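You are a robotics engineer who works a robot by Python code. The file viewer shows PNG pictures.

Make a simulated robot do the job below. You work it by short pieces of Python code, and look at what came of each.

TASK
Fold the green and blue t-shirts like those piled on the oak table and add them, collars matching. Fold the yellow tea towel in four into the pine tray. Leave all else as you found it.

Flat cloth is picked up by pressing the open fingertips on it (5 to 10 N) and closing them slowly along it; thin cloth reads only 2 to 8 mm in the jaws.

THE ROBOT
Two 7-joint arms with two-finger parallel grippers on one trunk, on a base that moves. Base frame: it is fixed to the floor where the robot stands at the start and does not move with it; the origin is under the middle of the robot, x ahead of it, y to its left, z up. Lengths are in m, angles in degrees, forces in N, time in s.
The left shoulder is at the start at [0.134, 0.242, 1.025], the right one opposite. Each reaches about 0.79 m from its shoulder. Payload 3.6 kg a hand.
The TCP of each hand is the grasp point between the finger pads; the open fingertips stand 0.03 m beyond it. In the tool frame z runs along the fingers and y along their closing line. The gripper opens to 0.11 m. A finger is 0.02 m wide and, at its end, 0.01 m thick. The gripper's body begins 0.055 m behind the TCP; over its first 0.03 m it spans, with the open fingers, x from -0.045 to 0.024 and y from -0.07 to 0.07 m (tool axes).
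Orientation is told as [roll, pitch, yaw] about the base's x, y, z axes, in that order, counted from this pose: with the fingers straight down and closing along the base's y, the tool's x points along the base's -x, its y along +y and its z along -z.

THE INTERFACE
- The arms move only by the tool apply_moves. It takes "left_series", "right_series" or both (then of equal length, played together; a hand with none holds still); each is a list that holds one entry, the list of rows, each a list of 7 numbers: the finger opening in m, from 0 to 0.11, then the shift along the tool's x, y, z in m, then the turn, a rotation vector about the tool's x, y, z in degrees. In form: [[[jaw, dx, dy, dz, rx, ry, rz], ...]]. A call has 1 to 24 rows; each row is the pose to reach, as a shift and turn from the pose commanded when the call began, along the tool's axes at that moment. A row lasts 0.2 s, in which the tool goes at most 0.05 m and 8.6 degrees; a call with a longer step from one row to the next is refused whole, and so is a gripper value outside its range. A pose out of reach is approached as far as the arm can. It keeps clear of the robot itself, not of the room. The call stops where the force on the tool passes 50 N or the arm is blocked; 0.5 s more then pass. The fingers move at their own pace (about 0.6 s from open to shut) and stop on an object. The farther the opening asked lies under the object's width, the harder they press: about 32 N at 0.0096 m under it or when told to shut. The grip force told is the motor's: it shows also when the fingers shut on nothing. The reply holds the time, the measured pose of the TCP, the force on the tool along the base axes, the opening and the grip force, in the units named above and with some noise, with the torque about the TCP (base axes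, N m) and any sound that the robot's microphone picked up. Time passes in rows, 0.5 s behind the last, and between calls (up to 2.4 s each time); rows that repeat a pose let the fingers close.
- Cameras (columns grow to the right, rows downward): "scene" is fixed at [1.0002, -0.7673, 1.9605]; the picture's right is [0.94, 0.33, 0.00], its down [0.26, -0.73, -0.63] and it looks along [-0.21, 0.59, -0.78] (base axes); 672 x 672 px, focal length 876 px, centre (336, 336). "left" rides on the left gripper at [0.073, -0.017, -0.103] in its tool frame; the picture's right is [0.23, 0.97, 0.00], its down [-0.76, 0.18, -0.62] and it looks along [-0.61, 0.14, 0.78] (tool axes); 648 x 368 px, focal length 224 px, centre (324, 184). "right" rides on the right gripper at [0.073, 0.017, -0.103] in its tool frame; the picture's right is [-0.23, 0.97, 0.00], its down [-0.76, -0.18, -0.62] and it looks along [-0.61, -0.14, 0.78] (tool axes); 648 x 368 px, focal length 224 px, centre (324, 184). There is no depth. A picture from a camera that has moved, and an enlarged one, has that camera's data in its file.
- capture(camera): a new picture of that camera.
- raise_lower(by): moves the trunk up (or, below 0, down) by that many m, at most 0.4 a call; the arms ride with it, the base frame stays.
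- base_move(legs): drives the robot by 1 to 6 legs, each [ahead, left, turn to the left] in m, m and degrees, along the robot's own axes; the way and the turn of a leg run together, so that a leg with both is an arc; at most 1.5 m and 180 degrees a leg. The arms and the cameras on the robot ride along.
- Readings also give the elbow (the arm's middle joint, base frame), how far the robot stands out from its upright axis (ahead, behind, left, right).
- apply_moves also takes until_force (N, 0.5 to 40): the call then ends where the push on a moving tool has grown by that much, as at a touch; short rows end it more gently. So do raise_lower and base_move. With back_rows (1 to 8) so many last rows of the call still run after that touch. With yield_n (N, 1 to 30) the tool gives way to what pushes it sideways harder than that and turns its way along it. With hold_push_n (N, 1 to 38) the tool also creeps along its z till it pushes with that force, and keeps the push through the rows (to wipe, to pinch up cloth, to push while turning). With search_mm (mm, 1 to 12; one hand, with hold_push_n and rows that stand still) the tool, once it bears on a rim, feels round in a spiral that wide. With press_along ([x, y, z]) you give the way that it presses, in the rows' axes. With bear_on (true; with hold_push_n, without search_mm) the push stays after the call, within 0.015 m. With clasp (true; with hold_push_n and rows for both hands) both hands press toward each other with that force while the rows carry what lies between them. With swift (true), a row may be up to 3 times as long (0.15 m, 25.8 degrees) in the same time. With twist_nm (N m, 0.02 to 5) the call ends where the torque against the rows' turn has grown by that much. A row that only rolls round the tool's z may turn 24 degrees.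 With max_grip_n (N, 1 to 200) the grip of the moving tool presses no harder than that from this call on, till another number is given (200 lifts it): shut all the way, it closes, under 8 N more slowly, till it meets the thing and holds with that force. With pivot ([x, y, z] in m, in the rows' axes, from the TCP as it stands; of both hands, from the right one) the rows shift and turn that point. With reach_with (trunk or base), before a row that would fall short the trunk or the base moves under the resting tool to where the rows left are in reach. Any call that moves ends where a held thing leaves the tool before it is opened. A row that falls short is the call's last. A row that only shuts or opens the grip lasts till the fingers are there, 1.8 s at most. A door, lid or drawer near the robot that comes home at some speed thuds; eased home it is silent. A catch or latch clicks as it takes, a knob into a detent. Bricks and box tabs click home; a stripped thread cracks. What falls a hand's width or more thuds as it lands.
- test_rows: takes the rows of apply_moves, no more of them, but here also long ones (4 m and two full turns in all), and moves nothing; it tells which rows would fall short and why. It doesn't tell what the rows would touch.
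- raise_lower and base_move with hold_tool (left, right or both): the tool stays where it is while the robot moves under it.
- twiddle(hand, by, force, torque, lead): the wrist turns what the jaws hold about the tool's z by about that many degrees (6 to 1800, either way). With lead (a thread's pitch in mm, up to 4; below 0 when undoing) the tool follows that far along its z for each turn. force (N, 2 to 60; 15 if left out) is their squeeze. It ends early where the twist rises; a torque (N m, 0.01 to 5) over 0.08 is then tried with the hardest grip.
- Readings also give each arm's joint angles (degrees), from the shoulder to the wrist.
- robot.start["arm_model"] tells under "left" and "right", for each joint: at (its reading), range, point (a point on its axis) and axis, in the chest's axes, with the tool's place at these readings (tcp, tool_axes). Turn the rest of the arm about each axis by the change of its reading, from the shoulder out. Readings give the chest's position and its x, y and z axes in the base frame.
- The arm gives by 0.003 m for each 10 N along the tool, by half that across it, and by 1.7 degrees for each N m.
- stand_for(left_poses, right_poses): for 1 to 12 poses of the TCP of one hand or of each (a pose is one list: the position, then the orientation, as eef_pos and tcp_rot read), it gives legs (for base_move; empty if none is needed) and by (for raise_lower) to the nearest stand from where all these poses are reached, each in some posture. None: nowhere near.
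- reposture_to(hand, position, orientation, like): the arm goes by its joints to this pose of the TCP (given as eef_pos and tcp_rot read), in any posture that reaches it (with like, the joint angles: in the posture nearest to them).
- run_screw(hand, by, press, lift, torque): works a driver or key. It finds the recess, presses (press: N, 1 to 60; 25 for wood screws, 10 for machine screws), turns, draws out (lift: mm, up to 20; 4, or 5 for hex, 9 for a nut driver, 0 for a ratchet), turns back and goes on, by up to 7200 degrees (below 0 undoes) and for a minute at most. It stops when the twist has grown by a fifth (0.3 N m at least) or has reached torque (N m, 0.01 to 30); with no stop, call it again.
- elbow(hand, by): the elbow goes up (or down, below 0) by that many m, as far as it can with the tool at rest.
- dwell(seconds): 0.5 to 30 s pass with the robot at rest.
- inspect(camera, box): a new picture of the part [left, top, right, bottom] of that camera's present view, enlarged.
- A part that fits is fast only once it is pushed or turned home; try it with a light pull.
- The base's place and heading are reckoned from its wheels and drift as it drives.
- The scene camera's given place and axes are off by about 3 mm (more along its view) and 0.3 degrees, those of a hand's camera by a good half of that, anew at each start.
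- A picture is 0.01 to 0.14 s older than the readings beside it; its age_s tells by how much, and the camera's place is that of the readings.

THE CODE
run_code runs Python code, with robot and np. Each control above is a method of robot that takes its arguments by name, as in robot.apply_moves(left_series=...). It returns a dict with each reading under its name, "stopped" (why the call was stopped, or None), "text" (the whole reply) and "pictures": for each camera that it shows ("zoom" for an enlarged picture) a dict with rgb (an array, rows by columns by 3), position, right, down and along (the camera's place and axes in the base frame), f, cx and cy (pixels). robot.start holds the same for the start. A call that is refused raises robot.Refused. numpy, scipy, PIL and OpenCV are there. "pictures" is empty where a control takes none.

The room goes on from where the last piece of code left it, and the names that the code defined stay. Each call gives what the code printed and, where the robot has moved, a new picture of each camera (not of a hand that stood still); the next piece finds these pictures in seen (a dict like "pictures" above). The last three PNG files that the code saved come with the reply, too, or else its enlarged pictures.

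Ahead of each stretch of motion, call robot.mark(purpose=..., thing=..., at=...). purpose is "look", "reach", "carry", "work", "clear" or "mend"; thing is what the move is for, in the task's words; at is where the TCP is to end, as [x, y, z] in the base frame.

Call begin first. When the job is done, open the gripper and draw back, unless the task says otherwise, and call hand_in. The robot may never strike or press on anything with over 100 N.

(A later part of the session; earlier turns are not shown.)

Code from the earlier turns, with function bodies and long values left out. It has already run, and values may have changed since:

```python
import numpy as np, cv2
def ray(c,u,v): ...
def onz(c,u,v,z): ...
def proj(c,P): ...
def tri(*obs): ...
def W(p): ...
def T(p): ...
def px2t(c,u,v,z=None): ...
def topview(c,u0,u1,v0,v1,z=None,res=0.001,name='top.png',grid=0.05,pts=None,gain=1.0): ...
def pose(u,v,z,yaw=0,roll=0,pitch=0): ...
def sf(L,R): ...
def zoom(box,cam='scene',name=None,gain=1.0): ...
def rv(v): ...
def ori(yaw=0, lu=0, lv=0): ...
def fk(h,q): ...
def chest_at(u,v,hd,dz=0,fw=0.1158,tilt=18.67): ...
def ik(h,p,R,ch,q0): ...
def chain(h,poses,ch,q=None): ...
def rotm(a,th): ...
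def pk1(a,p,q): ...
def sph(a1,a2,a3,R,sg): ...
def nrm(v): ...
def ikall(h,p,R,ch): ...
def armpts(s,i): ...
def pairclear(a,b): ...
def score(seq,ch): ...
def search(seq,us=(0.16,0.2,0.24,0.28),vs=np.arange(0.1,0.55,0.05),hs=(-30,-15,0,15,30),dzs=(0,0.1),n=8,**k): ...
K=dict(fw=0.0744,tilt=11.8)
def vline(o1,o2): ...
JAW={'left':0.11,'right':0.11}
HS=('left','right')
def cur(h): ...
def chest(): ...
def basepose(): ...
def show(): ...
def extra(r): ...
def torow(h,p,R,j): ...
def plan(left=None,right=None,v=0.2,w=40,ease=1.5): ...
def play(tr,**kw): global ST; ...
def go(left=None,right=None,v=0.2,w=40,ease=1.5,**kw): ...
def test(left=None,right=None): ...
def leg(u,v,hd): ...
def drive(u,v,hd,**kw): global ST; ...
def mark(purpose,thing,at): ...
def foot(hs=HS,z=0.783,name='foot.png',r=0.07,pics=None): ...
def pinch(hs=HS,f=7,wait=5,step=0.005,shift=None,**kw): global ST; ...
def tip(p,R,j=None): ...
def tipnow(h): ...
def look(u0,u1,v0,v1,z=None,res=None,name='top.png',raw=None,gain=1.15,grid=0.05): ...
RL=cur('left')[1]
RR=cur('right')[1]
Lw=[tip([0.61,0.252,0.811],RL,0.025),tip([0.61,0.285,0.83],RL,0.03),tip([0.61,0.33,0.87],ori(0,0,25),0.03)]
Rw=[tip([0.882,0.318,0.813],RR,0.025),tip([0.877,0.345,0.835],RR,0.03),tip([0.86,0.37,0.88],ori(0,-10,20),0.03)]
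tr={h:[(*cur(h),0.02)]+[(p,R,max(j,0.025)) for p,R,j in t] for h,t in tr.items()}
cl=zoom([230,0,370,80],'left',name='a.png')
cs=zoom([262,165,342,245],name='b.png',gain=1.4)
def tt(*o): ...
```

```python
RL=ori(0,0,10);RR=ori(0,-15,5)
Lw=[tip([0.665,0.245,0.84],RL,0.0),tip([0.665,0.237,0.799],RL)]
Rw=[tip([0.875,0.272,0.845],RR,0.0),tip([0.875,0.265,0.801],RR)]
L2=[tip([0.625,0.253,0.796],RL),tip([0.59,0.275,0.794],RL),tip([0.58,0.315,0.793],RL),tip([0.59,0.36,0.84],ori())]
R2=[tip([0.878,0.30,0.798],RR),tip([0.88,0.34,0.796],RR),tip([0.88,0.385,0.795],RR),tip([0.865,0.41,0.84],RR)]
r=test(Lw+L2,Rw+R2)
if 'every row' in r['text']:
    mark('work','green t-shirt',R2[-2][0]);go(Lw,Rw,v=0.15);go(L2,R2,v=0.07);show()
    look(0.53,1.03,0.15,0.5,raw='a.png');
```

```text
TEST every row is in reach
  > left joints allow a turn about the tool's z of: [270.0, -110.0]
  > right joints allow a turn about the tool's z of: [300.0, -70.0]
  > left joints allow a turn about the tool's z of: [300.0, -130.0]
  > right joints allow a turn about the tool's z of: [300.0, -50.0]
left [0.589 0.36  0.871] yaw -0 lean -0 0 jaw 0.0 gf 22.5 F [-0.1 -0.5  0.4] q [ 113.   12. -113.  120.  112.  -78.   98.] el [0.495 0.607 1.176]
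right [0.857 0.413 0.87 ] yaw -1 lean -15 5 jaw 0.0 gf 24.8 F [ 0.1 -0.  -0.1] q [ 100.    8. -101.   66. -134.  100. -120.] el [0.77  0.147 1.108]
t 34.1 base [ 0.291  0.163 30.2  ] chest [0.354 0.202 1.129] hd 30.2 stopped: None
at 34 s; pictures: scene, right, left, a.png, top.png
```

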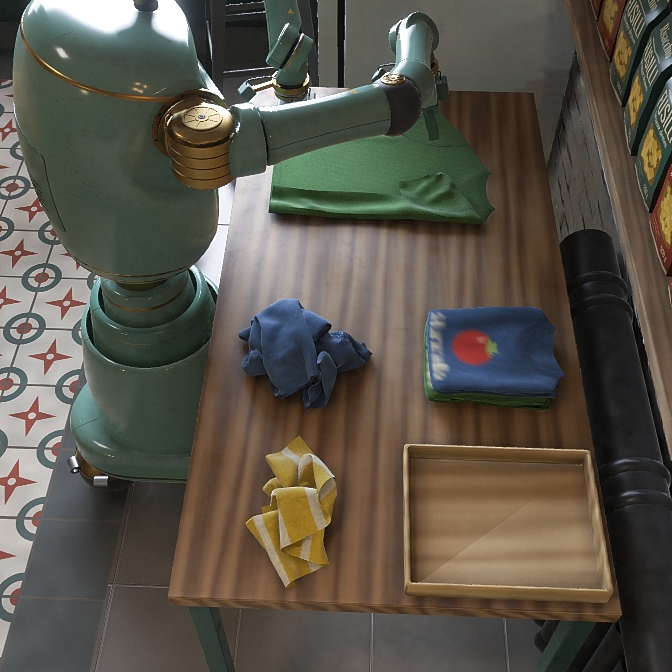

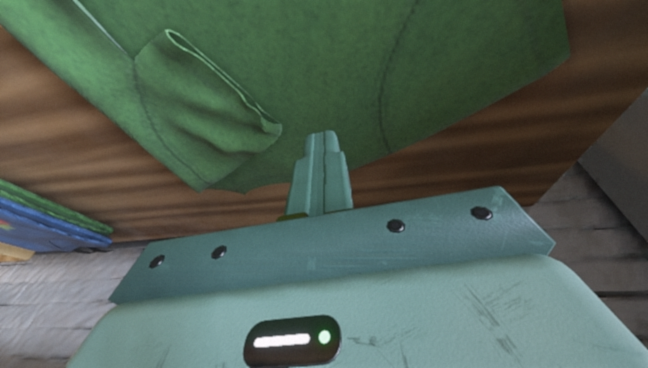

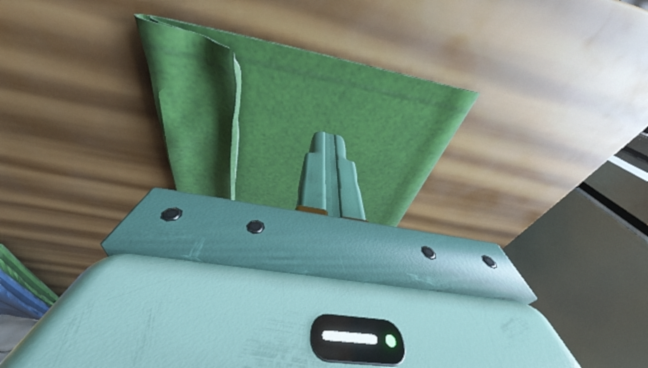

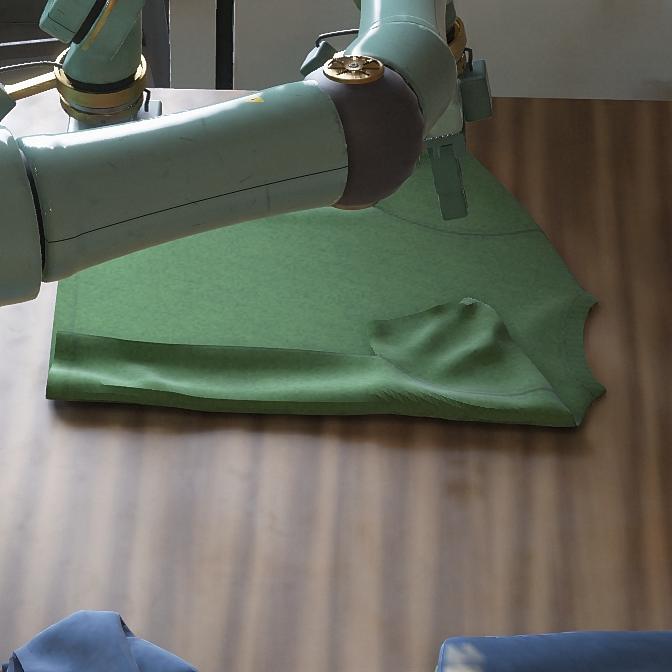

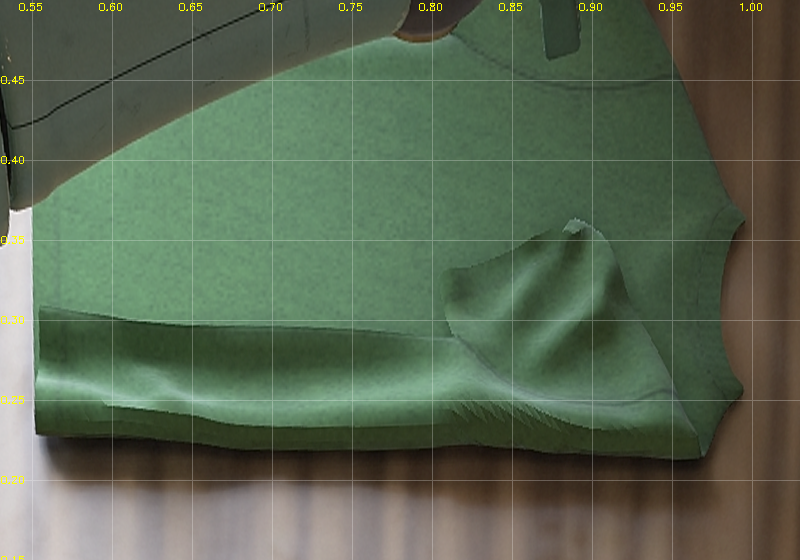

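```python
def tp(p,R): return tip(p,R)[:2]
for lvh,luh in ((-35,0),(-20,0),(-30,20)):
    f2=[(tp([0.60,0.468,0.783],ori()),tp([0.875,0.553,0.783],ori(0,0,-5))),(tp([0.60,0.345,0.80],ori(0,luh,lvh)),tp([0.875,0.26,0.80],ori(0,0,-40)))]
    search(f2,n=4,us=(0.27,0.29,0.31),vs=np.arange(0.15,0.45,0.03),dzs=(0.1,),hs=(10,20,30,40),**K)
f2=[(tp([0.875,0.553,0.783],ori(0,0,0)),tp([0.60,0.468,0.783],ori())),(tp([0.875,0.26,0.80],ori(0,-15,-35)),tp([0.60,0.345,0.80],ori(0,0,-45)))]
search(f2,n=4,us=(0.27,0.29,0.31),vs=np.arange(0.3,0.55,0.03),dzs=(0.1,),hs=(-10,-20,-30,-40),**K)
```

```text
1
[[ 0.979  0.31   0.24  30.     0.1    0.979  0.12 ]]
16
[[11.488  0.31   0.24  30.     0.1   11.488  0.12 ]
 [ 9.632  0.31   0.3   20.     0.1    9.632  0.105]
 [ 7.415  0.31   0.21  40.     0.1    7.415  0.13 ]
 [ 6.592  0.29   0.21  40.     0.1    6.592  0.136]]
3
[[ 1.882  0.31   0.36  10.     0.1    1.882  0.083]
 [ 1.734  0.31   0.3   20.     0.1    1.734  0.093]
 [ 1.13   0.31   0.24  30.     0.1    1.13   0.093]]
7
[[  4.668   0.31    0.51  -40.      0.1     4.668   0.108]
 [  3.104   0.31    0.45  -30.      0.1     3.104   0.104]
 [  1.608   0.31    0.39  -20.      0.1     1.608   0.104]
 [  1.235   0.29    0.39  -20.      0.1     1.235   0.079]]
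at 34 s; pictures: none, as the robot has not moved
```

```python
mark('reach','green t-shirt',[0.875,0.556,0.83])
drive(0.295,0.25,30)
Lw=[tip([0.595,0.468,0.798],ori(),0.028)];Rw=[tip([0.876,0.559,0.798],ori(),0.028)]
L2=[tip([0.595,0.468,0.783],ori()),tip([0.595,0.41,0.835],ori(0,0,-12)),tip([0.595,0.345,0.80],ori(0,0,-22))]
R2=[tip([0.876,0.559,0.783],ori()),tip([0.876,0.41,0.91],ori(0,0,-20)),tip([0.876,0.26,0.805],ori(0,0,-40))]
test(Lw+L2,Rw+R2)
if 'every' in test(Lw,Rw)['text']:
    go(Lw,Rw,v=0.12);show();foot()
```

```text
TEST right hand would fall short: row 1, 2 (row 1: the arm is stretched; short by 0.011 m and 2.0 degrees; another posture of the arm reaches the last pose; with reach_with the robot looks for a place from which the rows are in reach)
TEST right hand would fall short: row 1 (row 1: the arm is stretched; short by 0.011 m and 2.0 degrees; the last pose is in reach with the trunk moved by -0.15 m; with reach_with the robot looks for a place from which the rows are in reach)
at 36 s; pictures: scene, right, left
```

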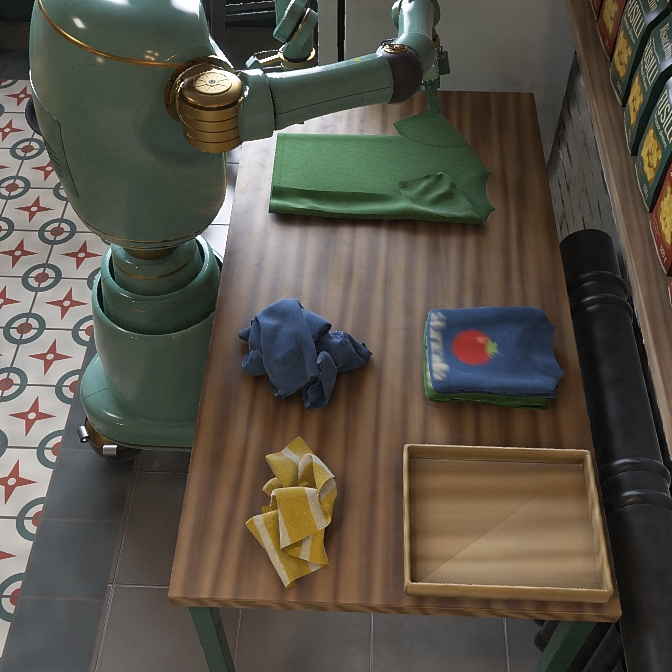

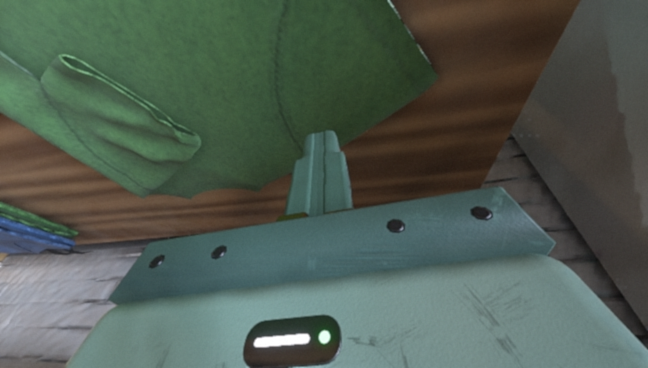

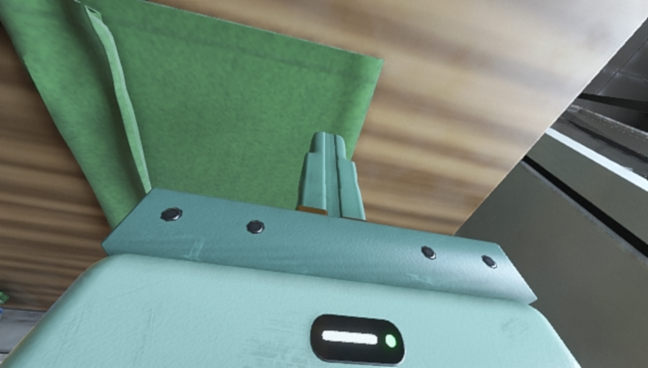

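```python
for lu in (-7,-10,-13):
    Lw=[tip([0.595,0.468,0.796],ori(0,0,3),0.028)];Rw=[tip([0.876,0.557,0.796],ori(0,lu,0),0.028)]
    if 'every' in test(Lw+[tip([0.595,0.468,0.78],ori(0,0,3))],Rw+[tip([0.878,0.557,0.78],ori(0,lu,0))])['text']:
        go(Lw,Rw,v=0.1);show();foot();break
```

```text
TEST every row is in reach
  > left joints allow a turn about the tool's z of: [270.0, -80.0]
  > right joints allow a turn about the tool's z of: [320.0, -30.0]
left [0.596 0.469 0.826] yaw -0 lean 0 3 jaw 0.0281 gf 0.0 F [-0.1 -0.1  0.1] q [ 106.   17. -116.  118.  104.  -75.   92.] el [0.484 0.717 1.137]
right [0.872 0.557 0.826] yaw 0 lean -7 0 jaw 0.0281 gf 0.0 F [ 0.2 -0.4  0.1] q [  91.  -11.  -96.   25. -125.   92. -140.] el [0.707 0.311 1.069]
t 37.3 base [ 0.293  0.254 29.9  ] chest [0.358 0.288 1.129] hd 29.9 stopped: None
at 37 s; pictures: scene, right, left, foot.png
```

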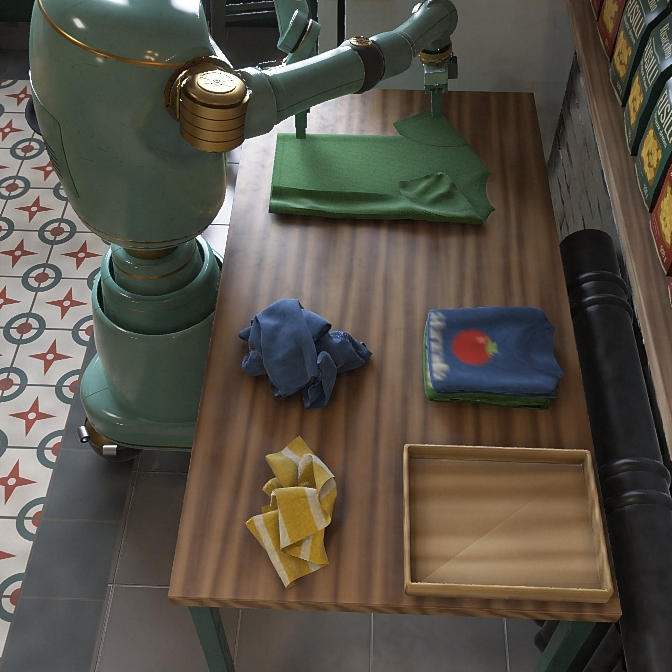

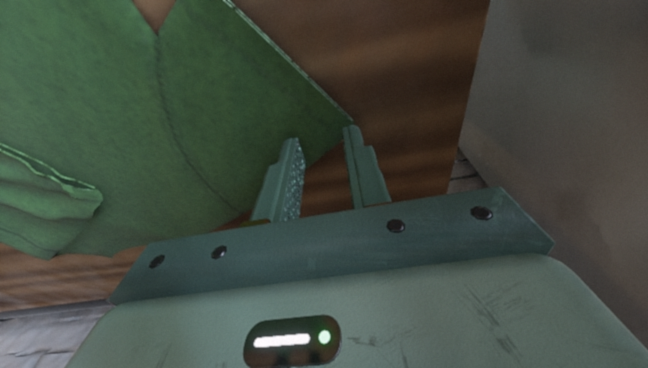

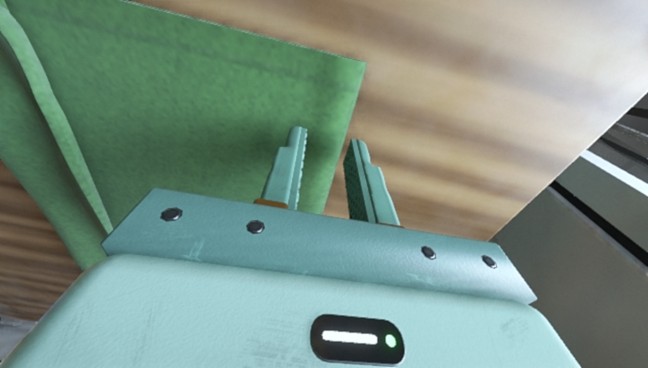

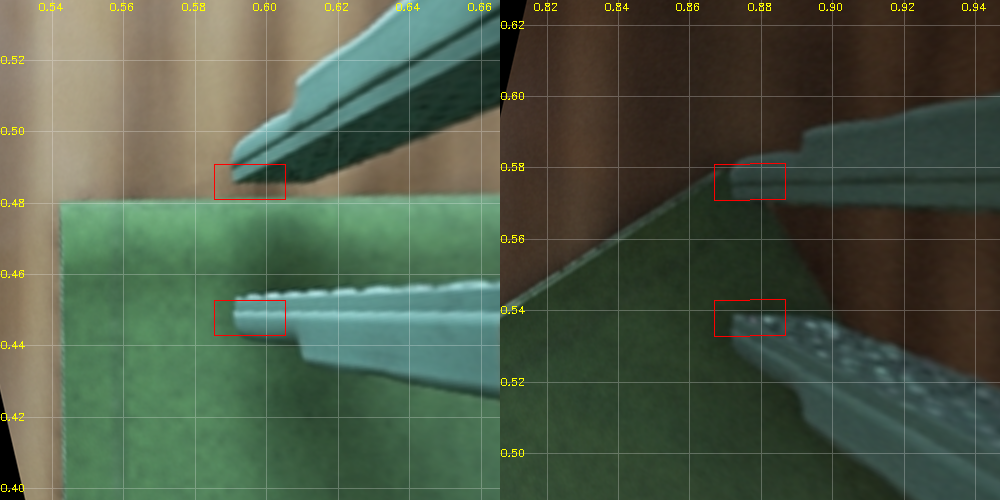

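```python
Lw=[tip([0.588,0.471,0.786],ori(0,0,3))];Rw=[tip([0.869,0.568,0.787],ori(0,-7,0))]
mark('reach','green t-shirt',Rw[0][0])
go(Lw,Rw,v=0.06)
pinch(wait=3,f=6,shift={'left':[0,-0.012,0],'right':[0,-0.012,0]})
c=zoom([260,60,400,180],'left',name='a.png');c=zoom([260,60,400,180],'right',name='b.png',gain=1.4)
```

```text
> left joints allow a turn about the tool's z of: [270.0, -80.0]
  > right joints allow a turn about the tool's z of: [320.0, -30.0]
  > right hand out of reach, approached as far as the arm can: row 3 (row 3: the arm is stretched; short by 0.0 m and 0.0 degrees)
  > left joints allow a turn about the tool's z of: [270.0, -80.0]
  > right joints allow a turn about the tool's z of: [20.0, 0.0]
left [0.587 0.473 0.813] yaw -0 lean 0 3 jaw 0.0281 gf 0.1 F [-0.5  1.1  7. ] q [ 104.   18. -117.  119.  101.  -74.   92.] el [0.481 0.721 1.127]
right [0.864 0.566 0.814] yaw -0 lean -7 -0 jaw 0.0278 gf 0.2 F [0.8 0.6 4.6] q [  90.  -16.  -95.   17. -124.   89. -142.] el [0.686 0.328 1.062]
t 39.2 base [ 0.293  0.254 29.9  ] chest [0.356 0.288 1.13 ] hd 29.9 stopped: None
at 39 s; pictures: scene, right, left, a.png, b.png
```

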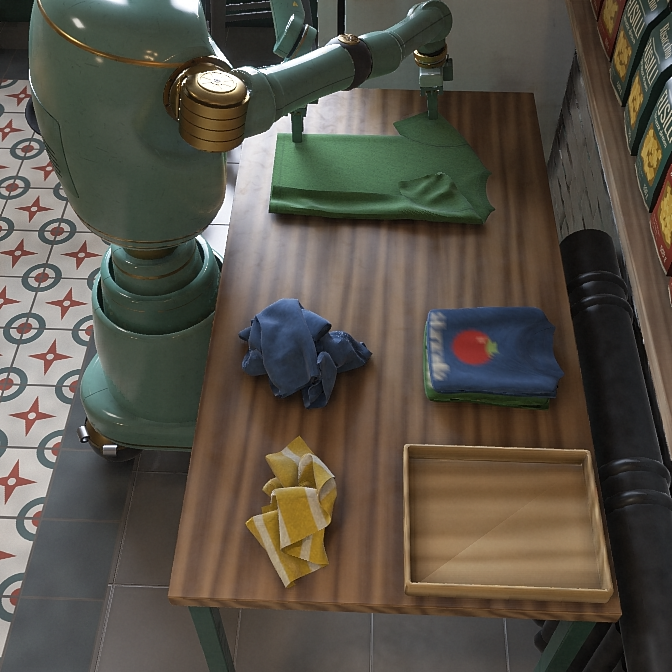

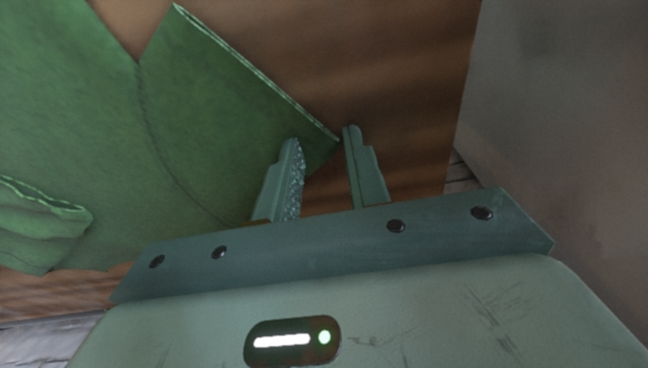

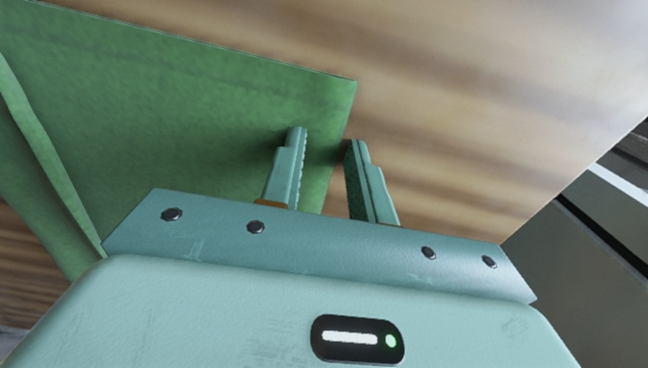

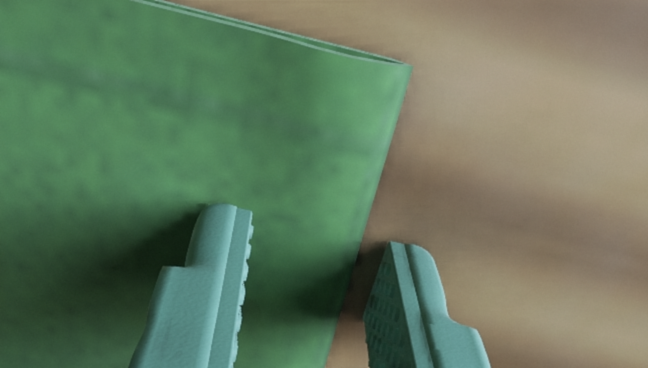

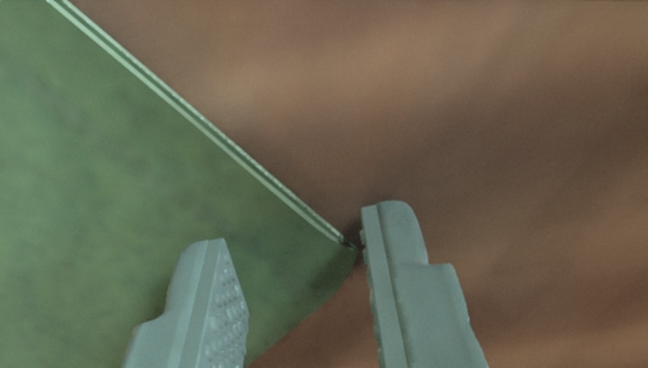

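```python
JAW.update(left=0.028,right=0.028)
pinch(wait=0,f=6,shift={'left':[0,-0.012,0],'right':[0,-0.012,0]})
c=zoom([260,60,400,180],'left',name='a.png');c=zoom([260,60,400,180],'right',name='b.png',gain=1.4)
```

```text
> left joints allow a turn about the tool's z of: [270.0, -80.0]
  > right joints allow a turn about the tool's z of: [310.0, -40.0]
left [0.588 0.461 0.814] yaw -0 lean -0 3 jaw 0.0024 gf 32.0 F [-0.2  1.6  6. ] q [ 104.   16. -117.  118.  101.  -74.   94.] el [0.489 0.714 1.127]
right [0.865 0.555 0.814] yaw -0 lean -7 -0 jaw 0.0024 gf 32.4 F [0.1 1.3 5.4] q [  90.   -8.  -96.   32. -126.   90. -134.] el [0.718 0.298 1.063]
t 41.0 base [ 0.293  0.254 29.9  ] chest [0.356 0.288 1.129] hd 29.9 stopped: None
at 41 s; pictures: scene, right, left, a.png, b.png
```

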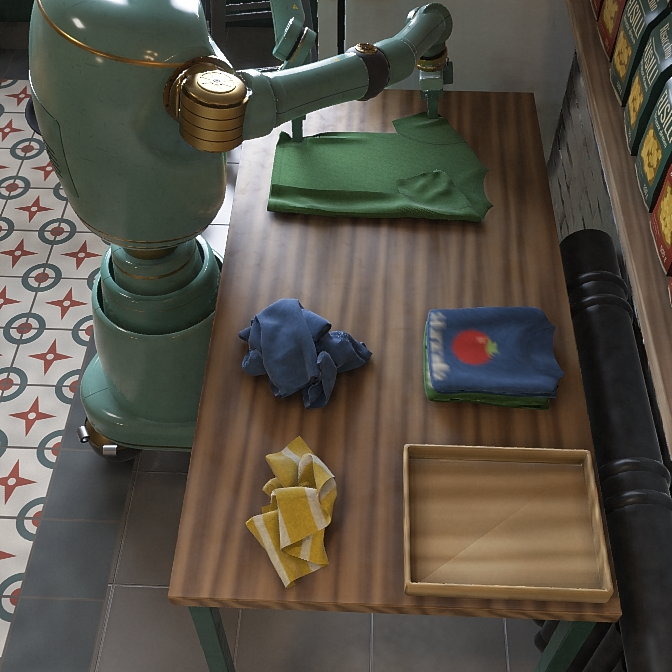

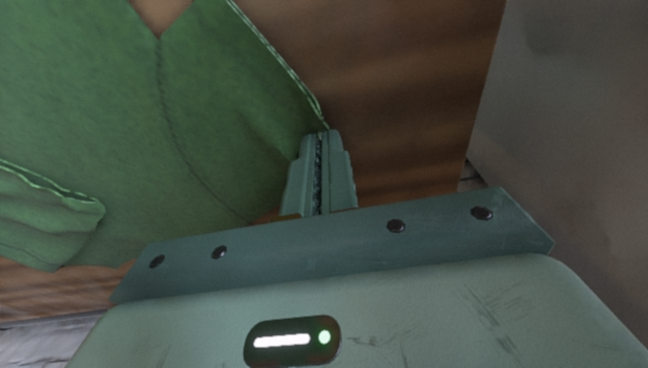

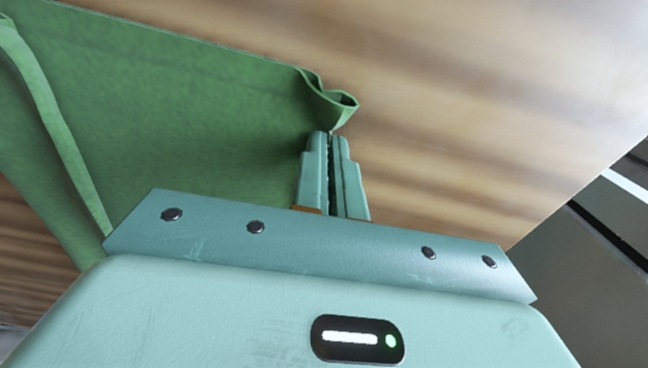

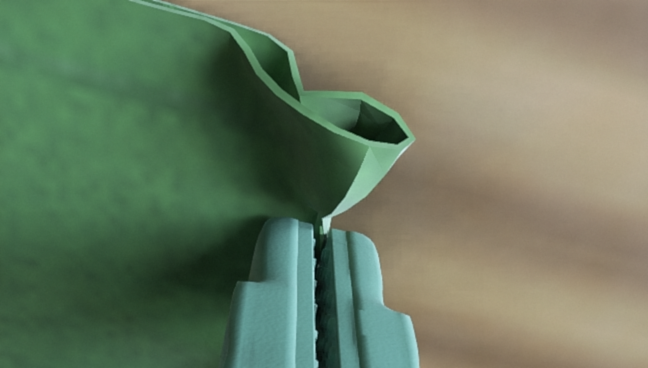

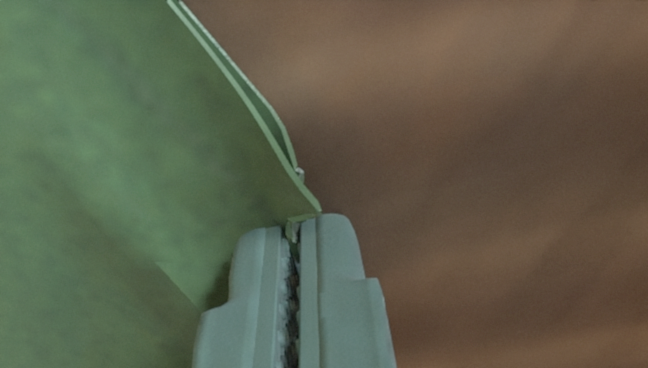

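```python
Lw=[tip([0.59,0.447,0.812],ori(0,0,-5)),tip([0.59,0.415,0.832],ori(0,0,-14)),tip([0.59,0.38,0.823],ori(0,0,-22)),tip([0.59,0.365,0.803],ori(0,0,-28))]
Rw=[tip([0.869,0.515,0.86],ori(0,-5,-10)),tip([0.869,0.41,0.895],ori(0,0,-24)),tip([0.869,0.315,0.865],ori(0,0,-36)),tip([0.869,0.272,0.812],ori(0,0,-44))]
r=test(Lw,Rw)
if 'every row' in r['text']:
    mark('work','green t-shirt',Rw[-1][0]);go(Lw,Rw,v=0.11,w=25);show()
    look(0.53,1.03,0.15,0.5,raw='a.png');
```

```text
TEST left hand would fall short: row 3, 4 (row 3: the arm would meet the robot's body; short by 0.013 m and 3.0 degrees; another posture of the arm reaches the last pose; with reach_with the robot looks for a place from which the rows are in reach)
at 41 s; pictures: scene
```

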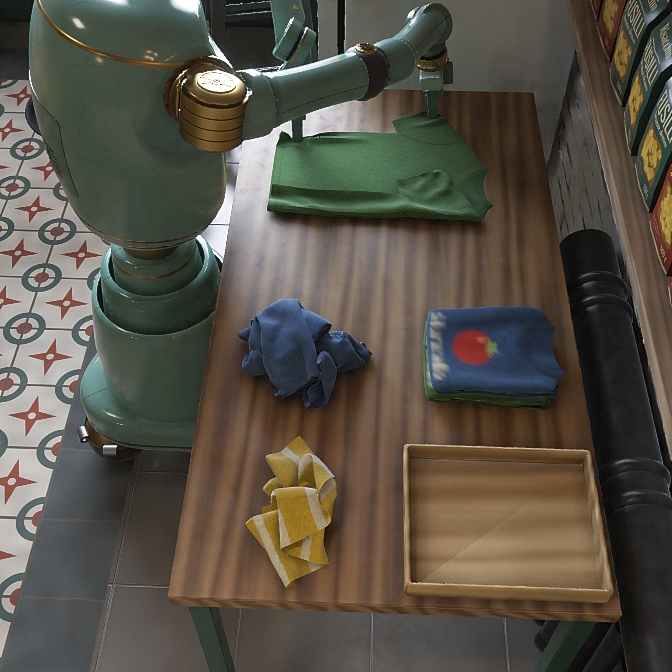

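```python
for lu,k in ((12,1),(16,1),(14,0.8),(18,0.7),(14,0.5)):
    Lw=[tip([0.59,0.447,0.812],ori(0,lu*0.3,-5*k)),tip([0.59,0.415,0.832],ori(0,lu*.7,-14*k)),tip([0.59,0.38,0.823],ori(0,lu,-22*k)),tip([0.59,0.365,0.803],ori(0,lu,-28*k))]
    if 'every row' in test(Lw,Rw)['text']:
        mark('work','green t-shirt',Rw[-1][0]);go(Lw,Rw,v=0.11,w=25);show()
        look(0.53,1.03,0.15,0.5,raw='a.png');break
```

```text
TEST every row is in reach
  > left joints allow a turn about the tool's z of: [320.0, -50.0]
  > right joints allow a turn about the tool's z of: [310.0, -20.0]
left [0.596 0.351 0.827] yaw -3 lean 11 -28 jaw 0.0022 gf 31.8 F [ 0.1 -0.   0.1] q [ 102.  -24. -115.   88.  137. -116.  119.] el [0.567 0.515 1.114]
right [0.87  0.25  0.831] yaw -0 lean 0 -44 jaw 0.0024 gf 31.8 F [0.1 0.2 0.3] q [  61.   73.  -71.  106.  -87.   43. -146.] el [ 0.723 -0.116  1.056]
t 45.2 base [ 0.293  0.254 29.9  ] chest [0.357 0.288 1.129] hd 29.9 stopped: None
at 45 s; pictures: scene, right, left, a.png, top.png
```

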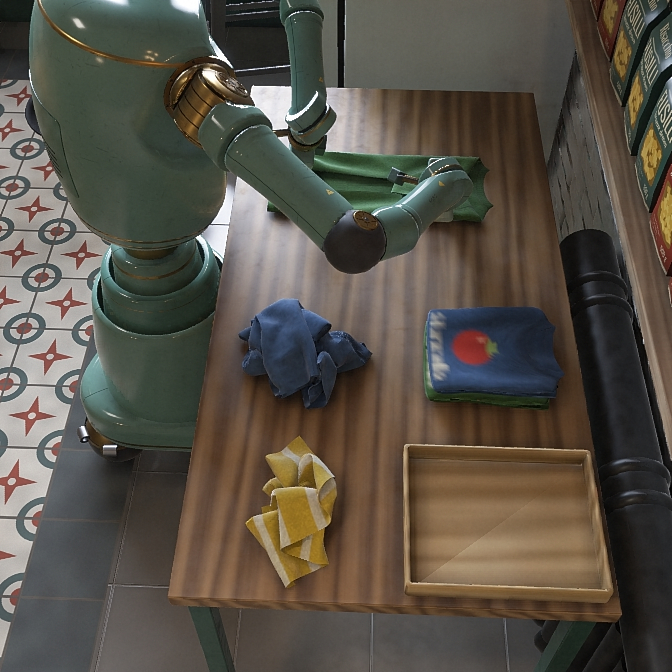

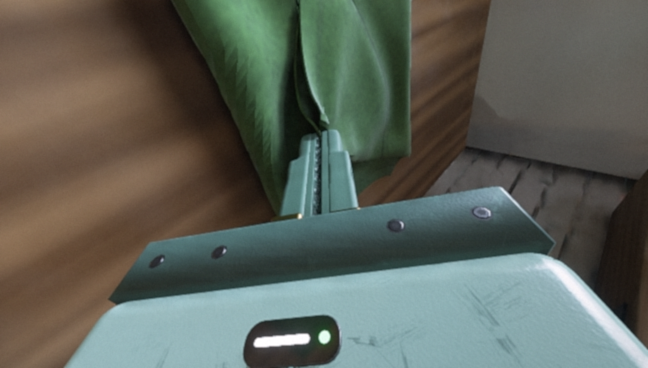

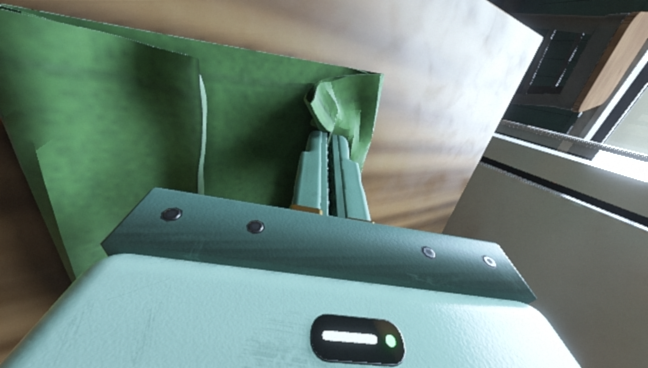

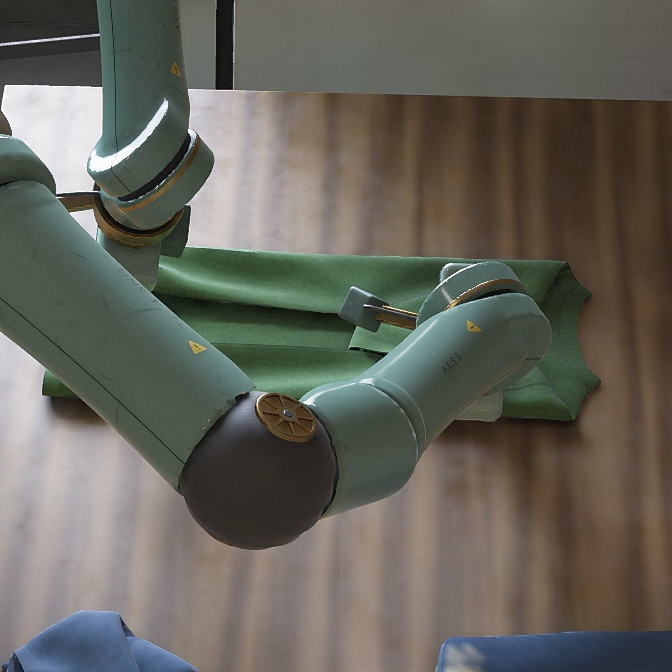

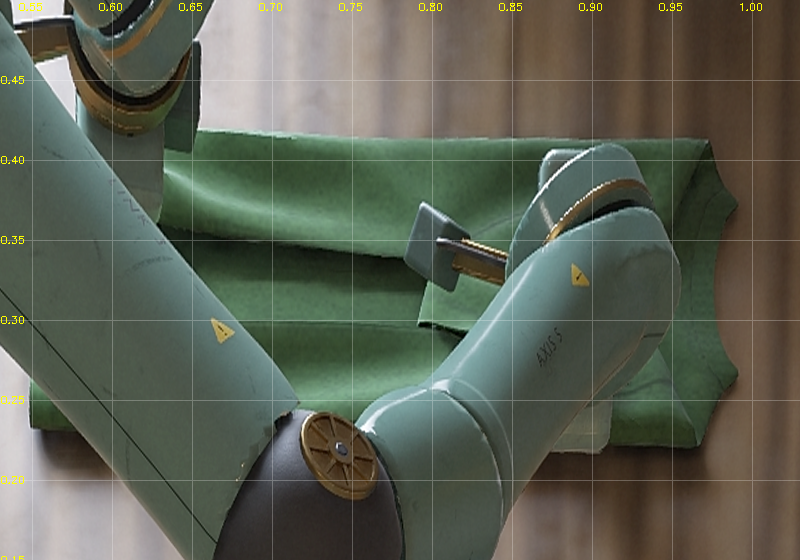

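```python
def letgo(left=None,right=None,j=0.02,v=0.08,w=30,**kw):
    for h,x in zip(HS,(left,right)):
        if x: JAW[h]=j
    tr=plan(left,right,v=v,w=w)
    return play({h:[(*cur(h),j)]+t for h,t in tr.items()},**kw)
Lw=[tip([0.588,0.358,0.80],ori(0,12,-14)),tip([0.586,0.318,0.797],ori(0,12,-5)),tip([0.62,0.33,0.85],ori(0,6,0)),tip([0.66,0.42,0.90],ori(-30))]
Rw=[tip([0.869,0.262,0.812],ori(0,0,-30)),tip([0.869,0.222,0.807],ori(0,0,-18)),tip([0.87,0.19,0.85],ori(15,0,-5)),tip([0.87,0.19,0.90],ori(45))]
if 'every row' in test(Lw,Rw)['text']:
    mark('clear','green t-shirt',Rw[-1][0]);letgo(Lw,Rw,v=0.1,w=38);show()
    look(0.53,1.03,0.15,0.5,raw='a.png');
```

```text
TEST right hand would fall short: row 4 (row 4: joint 3, 7 at its end (1 is at the shoulder); short by 0.006 m and 3.0 degrees; another posture of the arm reaches the last pose; with reach_with the robot looks for a place from which the rows are in reach)
at 46 s; pictures: scene
```

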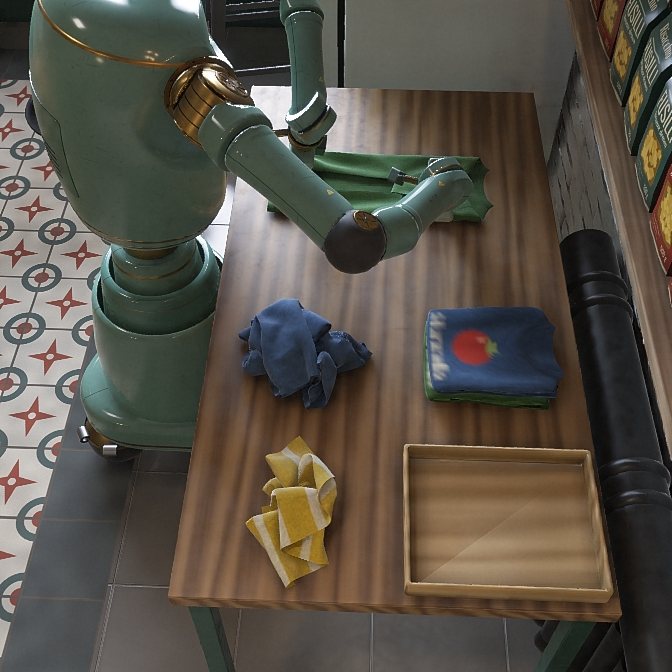

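```python
Rw=[tip([0.869,0.262,0.812],ori(0,0,-30)),tip([0.869,0.222,0.807],ori(0,0,-18)),tip([0.87,0.21,0.85],ori(-10,0,-5)),tip([0.87,0.30,0.92],ori(-35))]
Lw=[tip([0.588,0.358,0.80],ori(0,12,-14)),tip([0.586,0.318,0.797],ori(0,12,-5)),tip([0.62,0.33,0.85],ori(0,6,0)),tip([0.68,0.53,0.92],ori(-25))]
if 'every row' in test(Lw,Rw)['text']:
    mark('clear','green t-shirt',Rw[-1][0]);letgo(Lw,Rw,v=0.12,w=38);show()
    look(0.53,1.03,0.15,0.5,raw='a.png');
```

```text
TEST every row is in reach
  > left joints allow a turn about the tool's z of: [260.0, -160.0]
  > right joints allow a turn about the tool's z of: [290.0, -80.0]
left [0.68  0.531 0.95 ] yaw -25 lean 0 0 jaw 0.0202 gf 0.1 F [-0.  -0.1  0. ] q [  97.   21.  -81.  101.  128. -121.   66.] el [0.472 0.73  1.104]
right [0.869 0.301 0.95 ] yaw -35 lean -0 -0 jaw 0.0204 gf 0.1 F [ 0.2 -0.1  0.6] q [  97.   47.  -81.  100. -132.  118. -103.] el [0.8   0.021 1.111]
t 51.0 base [ 0.293  0.254 29.9  ] chest [0.357 0.288 1.129] hd 29.9 stopped: None
at 51 s; pictures: scene, right, left, a.png, top.png
```

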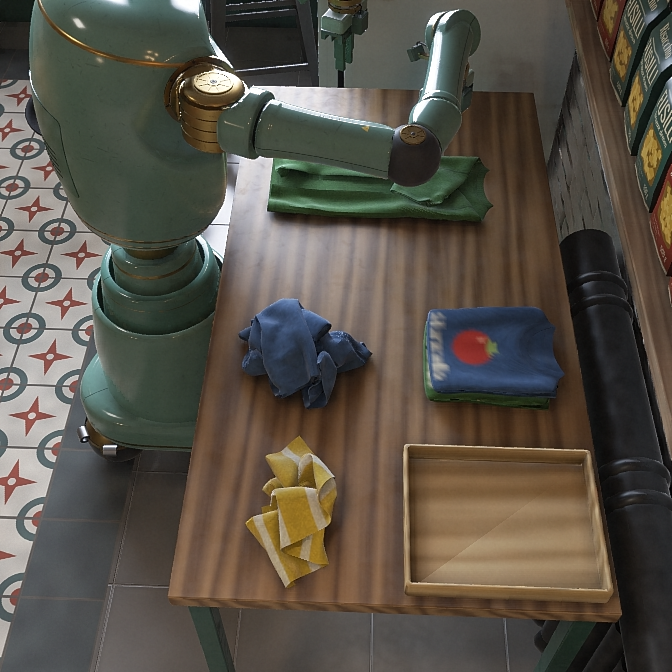

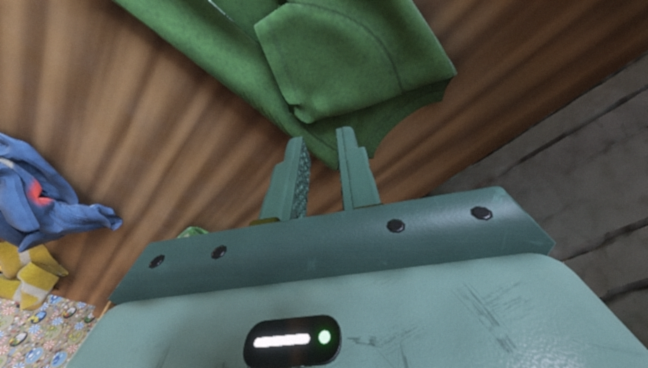

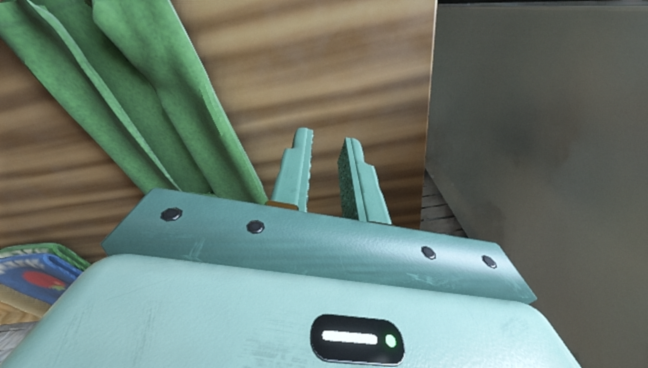

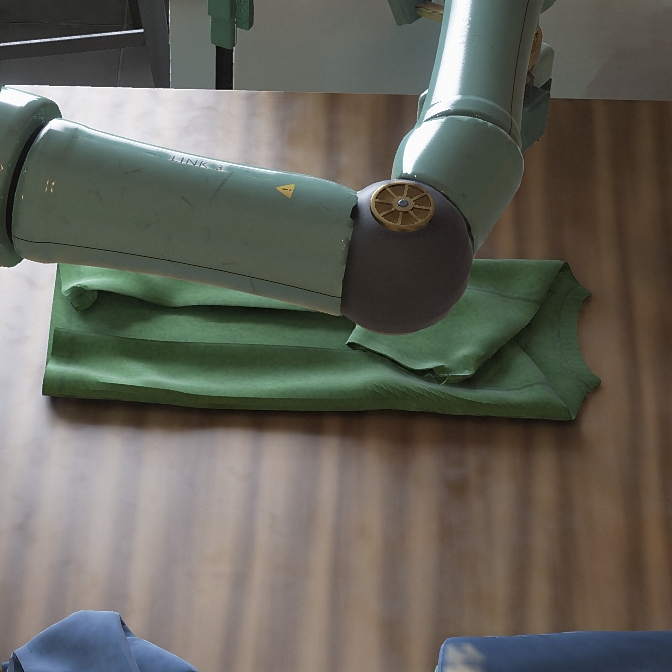

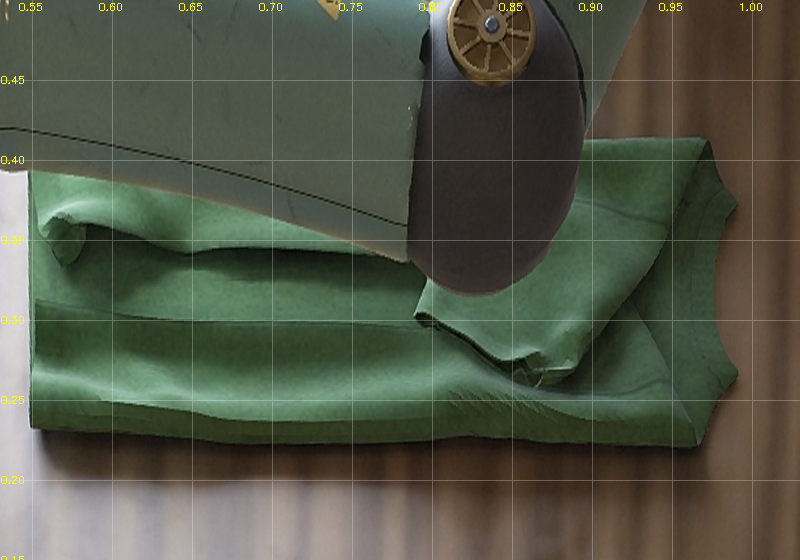

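```python
mark('reach','green t-shirt',[0.955,0.24,0.84])
drive(0.32,0.32,0);show()
look(0.53,1.03,0.15,0.5,raw='a.png');
for ll in (0,6,12):
    Lw=[tip([0.91,0.43,0.87],ori(-65,0,ll),0.04),tip([0.952,0.40,0.81],ori(-75,0,ll)),tip([0.952,0.40,0.78],ori(-75,0,ll))]
    Rw=[tip([0.92,0.2,0.87],ori(-90,0,-ll),0.04),tip([0.952,0.238,0.81],ori(-105,0,-ll)),tip([0.952,0.238,0.78],ori(-105,0,-ll))]
    test(Lw,Rw)
```

```text
left [0.795 0.365 0.95 ] yaw -55 lean 0 0 jaw 0.0202 gf 0.0 F [-0.1  0.   0. ] q [  97.   21.  -82.  101.  128. -121.   66.] el [0.715 0.64  1.104]
right [0.843 0.07  0.95 ] yaw -65 lean -0 -0 jaw 0.0204 gf 0.1 F [ 0.1 -0.1 -0.1] q [  97.   48.  -81.  100. -132.  118. -103.] el [ 0.644 -0.138  1.11 ]
t 53.0 base [ 0.321  0.317 -0.1  ] chest [0.394 0.315 1.129] hd -0.1 stopped: None
TEST every row is in reach
TEST every row is in reach
TEST every row is in reach
at 53 s; pictures: scene, right, left, a.png, top.png
```

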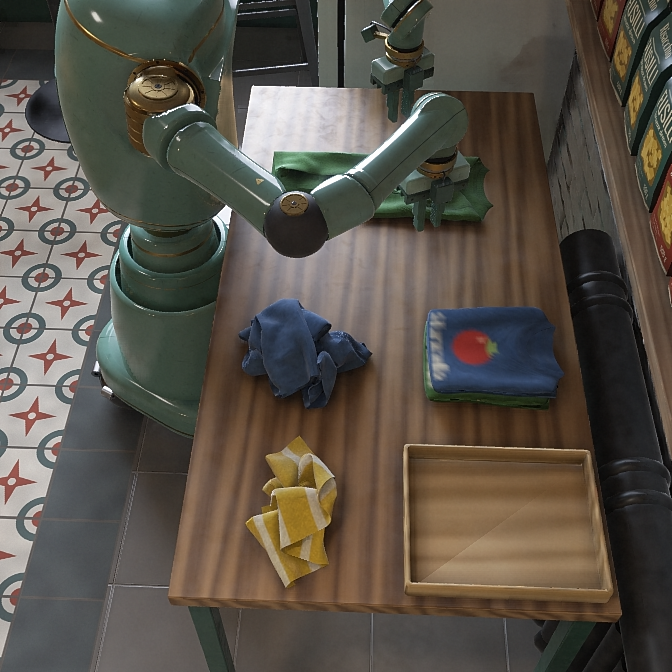

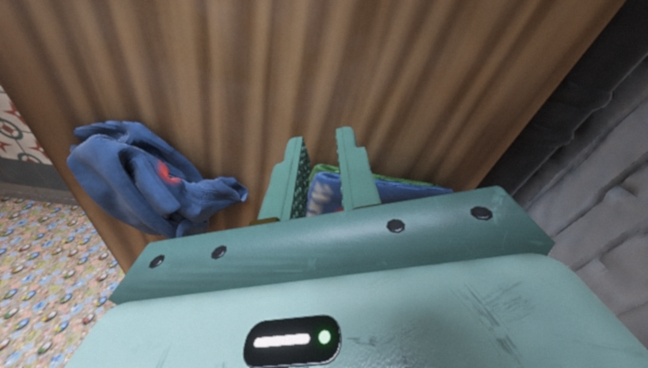

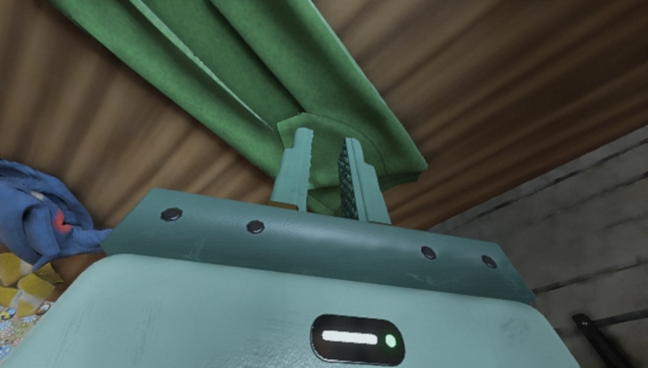

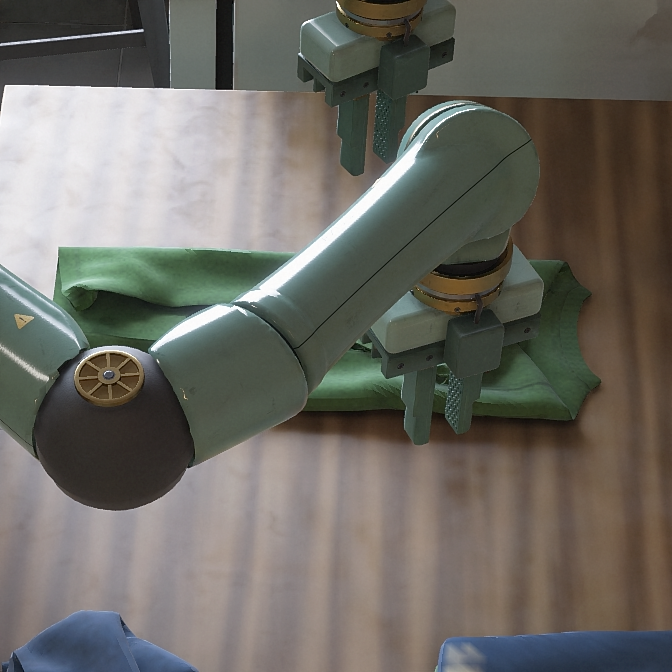

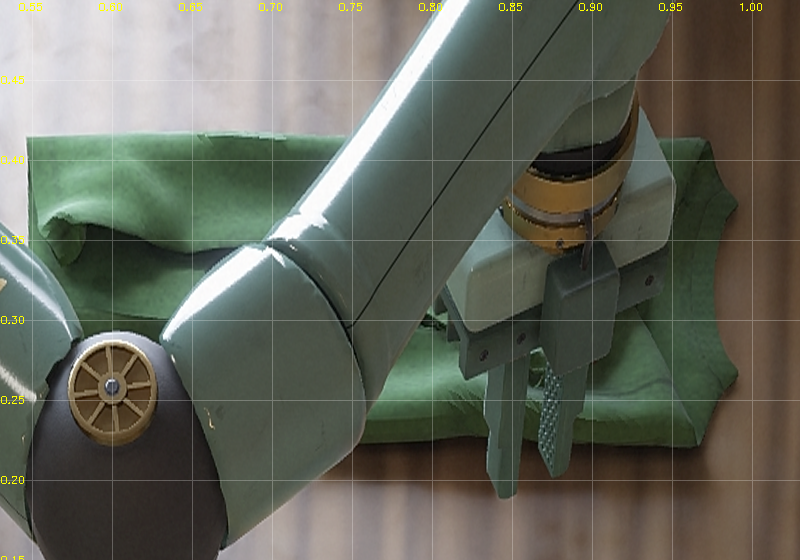

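```python
ll=4
Lw=[tip([0.91,0.42,0.87],ori(-65,0,ll),0.036),tip([0.952,0.40,0.808],ori(-75,0,ll))]
Rw=[tip([0.92,0.2,0.87],ori(-90,0,-ll),0.036),tip([0.952,0.238,0.808],ori(-105,0,-ll))]
go(Lw,Rw,v=0.15);show();foot(z=0.787)
```

```text
> left joints allow a turn about the tool's z of: [170.0, -170.0]
  > right joints allow a turn about the tool's z of: [250.0, -110.0]
left [0.953 0.402 0.839] yaw -75 lean -0 4 jaw 0.035 gf 0.0 F [-0.2 -0.2 -0.1] q [  81.    8.  -66.   52.  100. -110.   -0.] el [0.711 0.575 1.028]
right [0.953 0.236 0.838] yaw -105 lean -0 -4 jaw 0.0348 gf 0.0 F [ 0.4 -0.2  0.2] q [  85.    8.  -74.   50. -142.  105.  -68.] el [0.714 0.058 1.042]
t 56.1 base [ 0.321  0.317 -0.1  ] chest [0.395 0.315 1.13 ] hd -0.1 stopped: None
at 56 s; pictures: scene, right, left, foot.png
```

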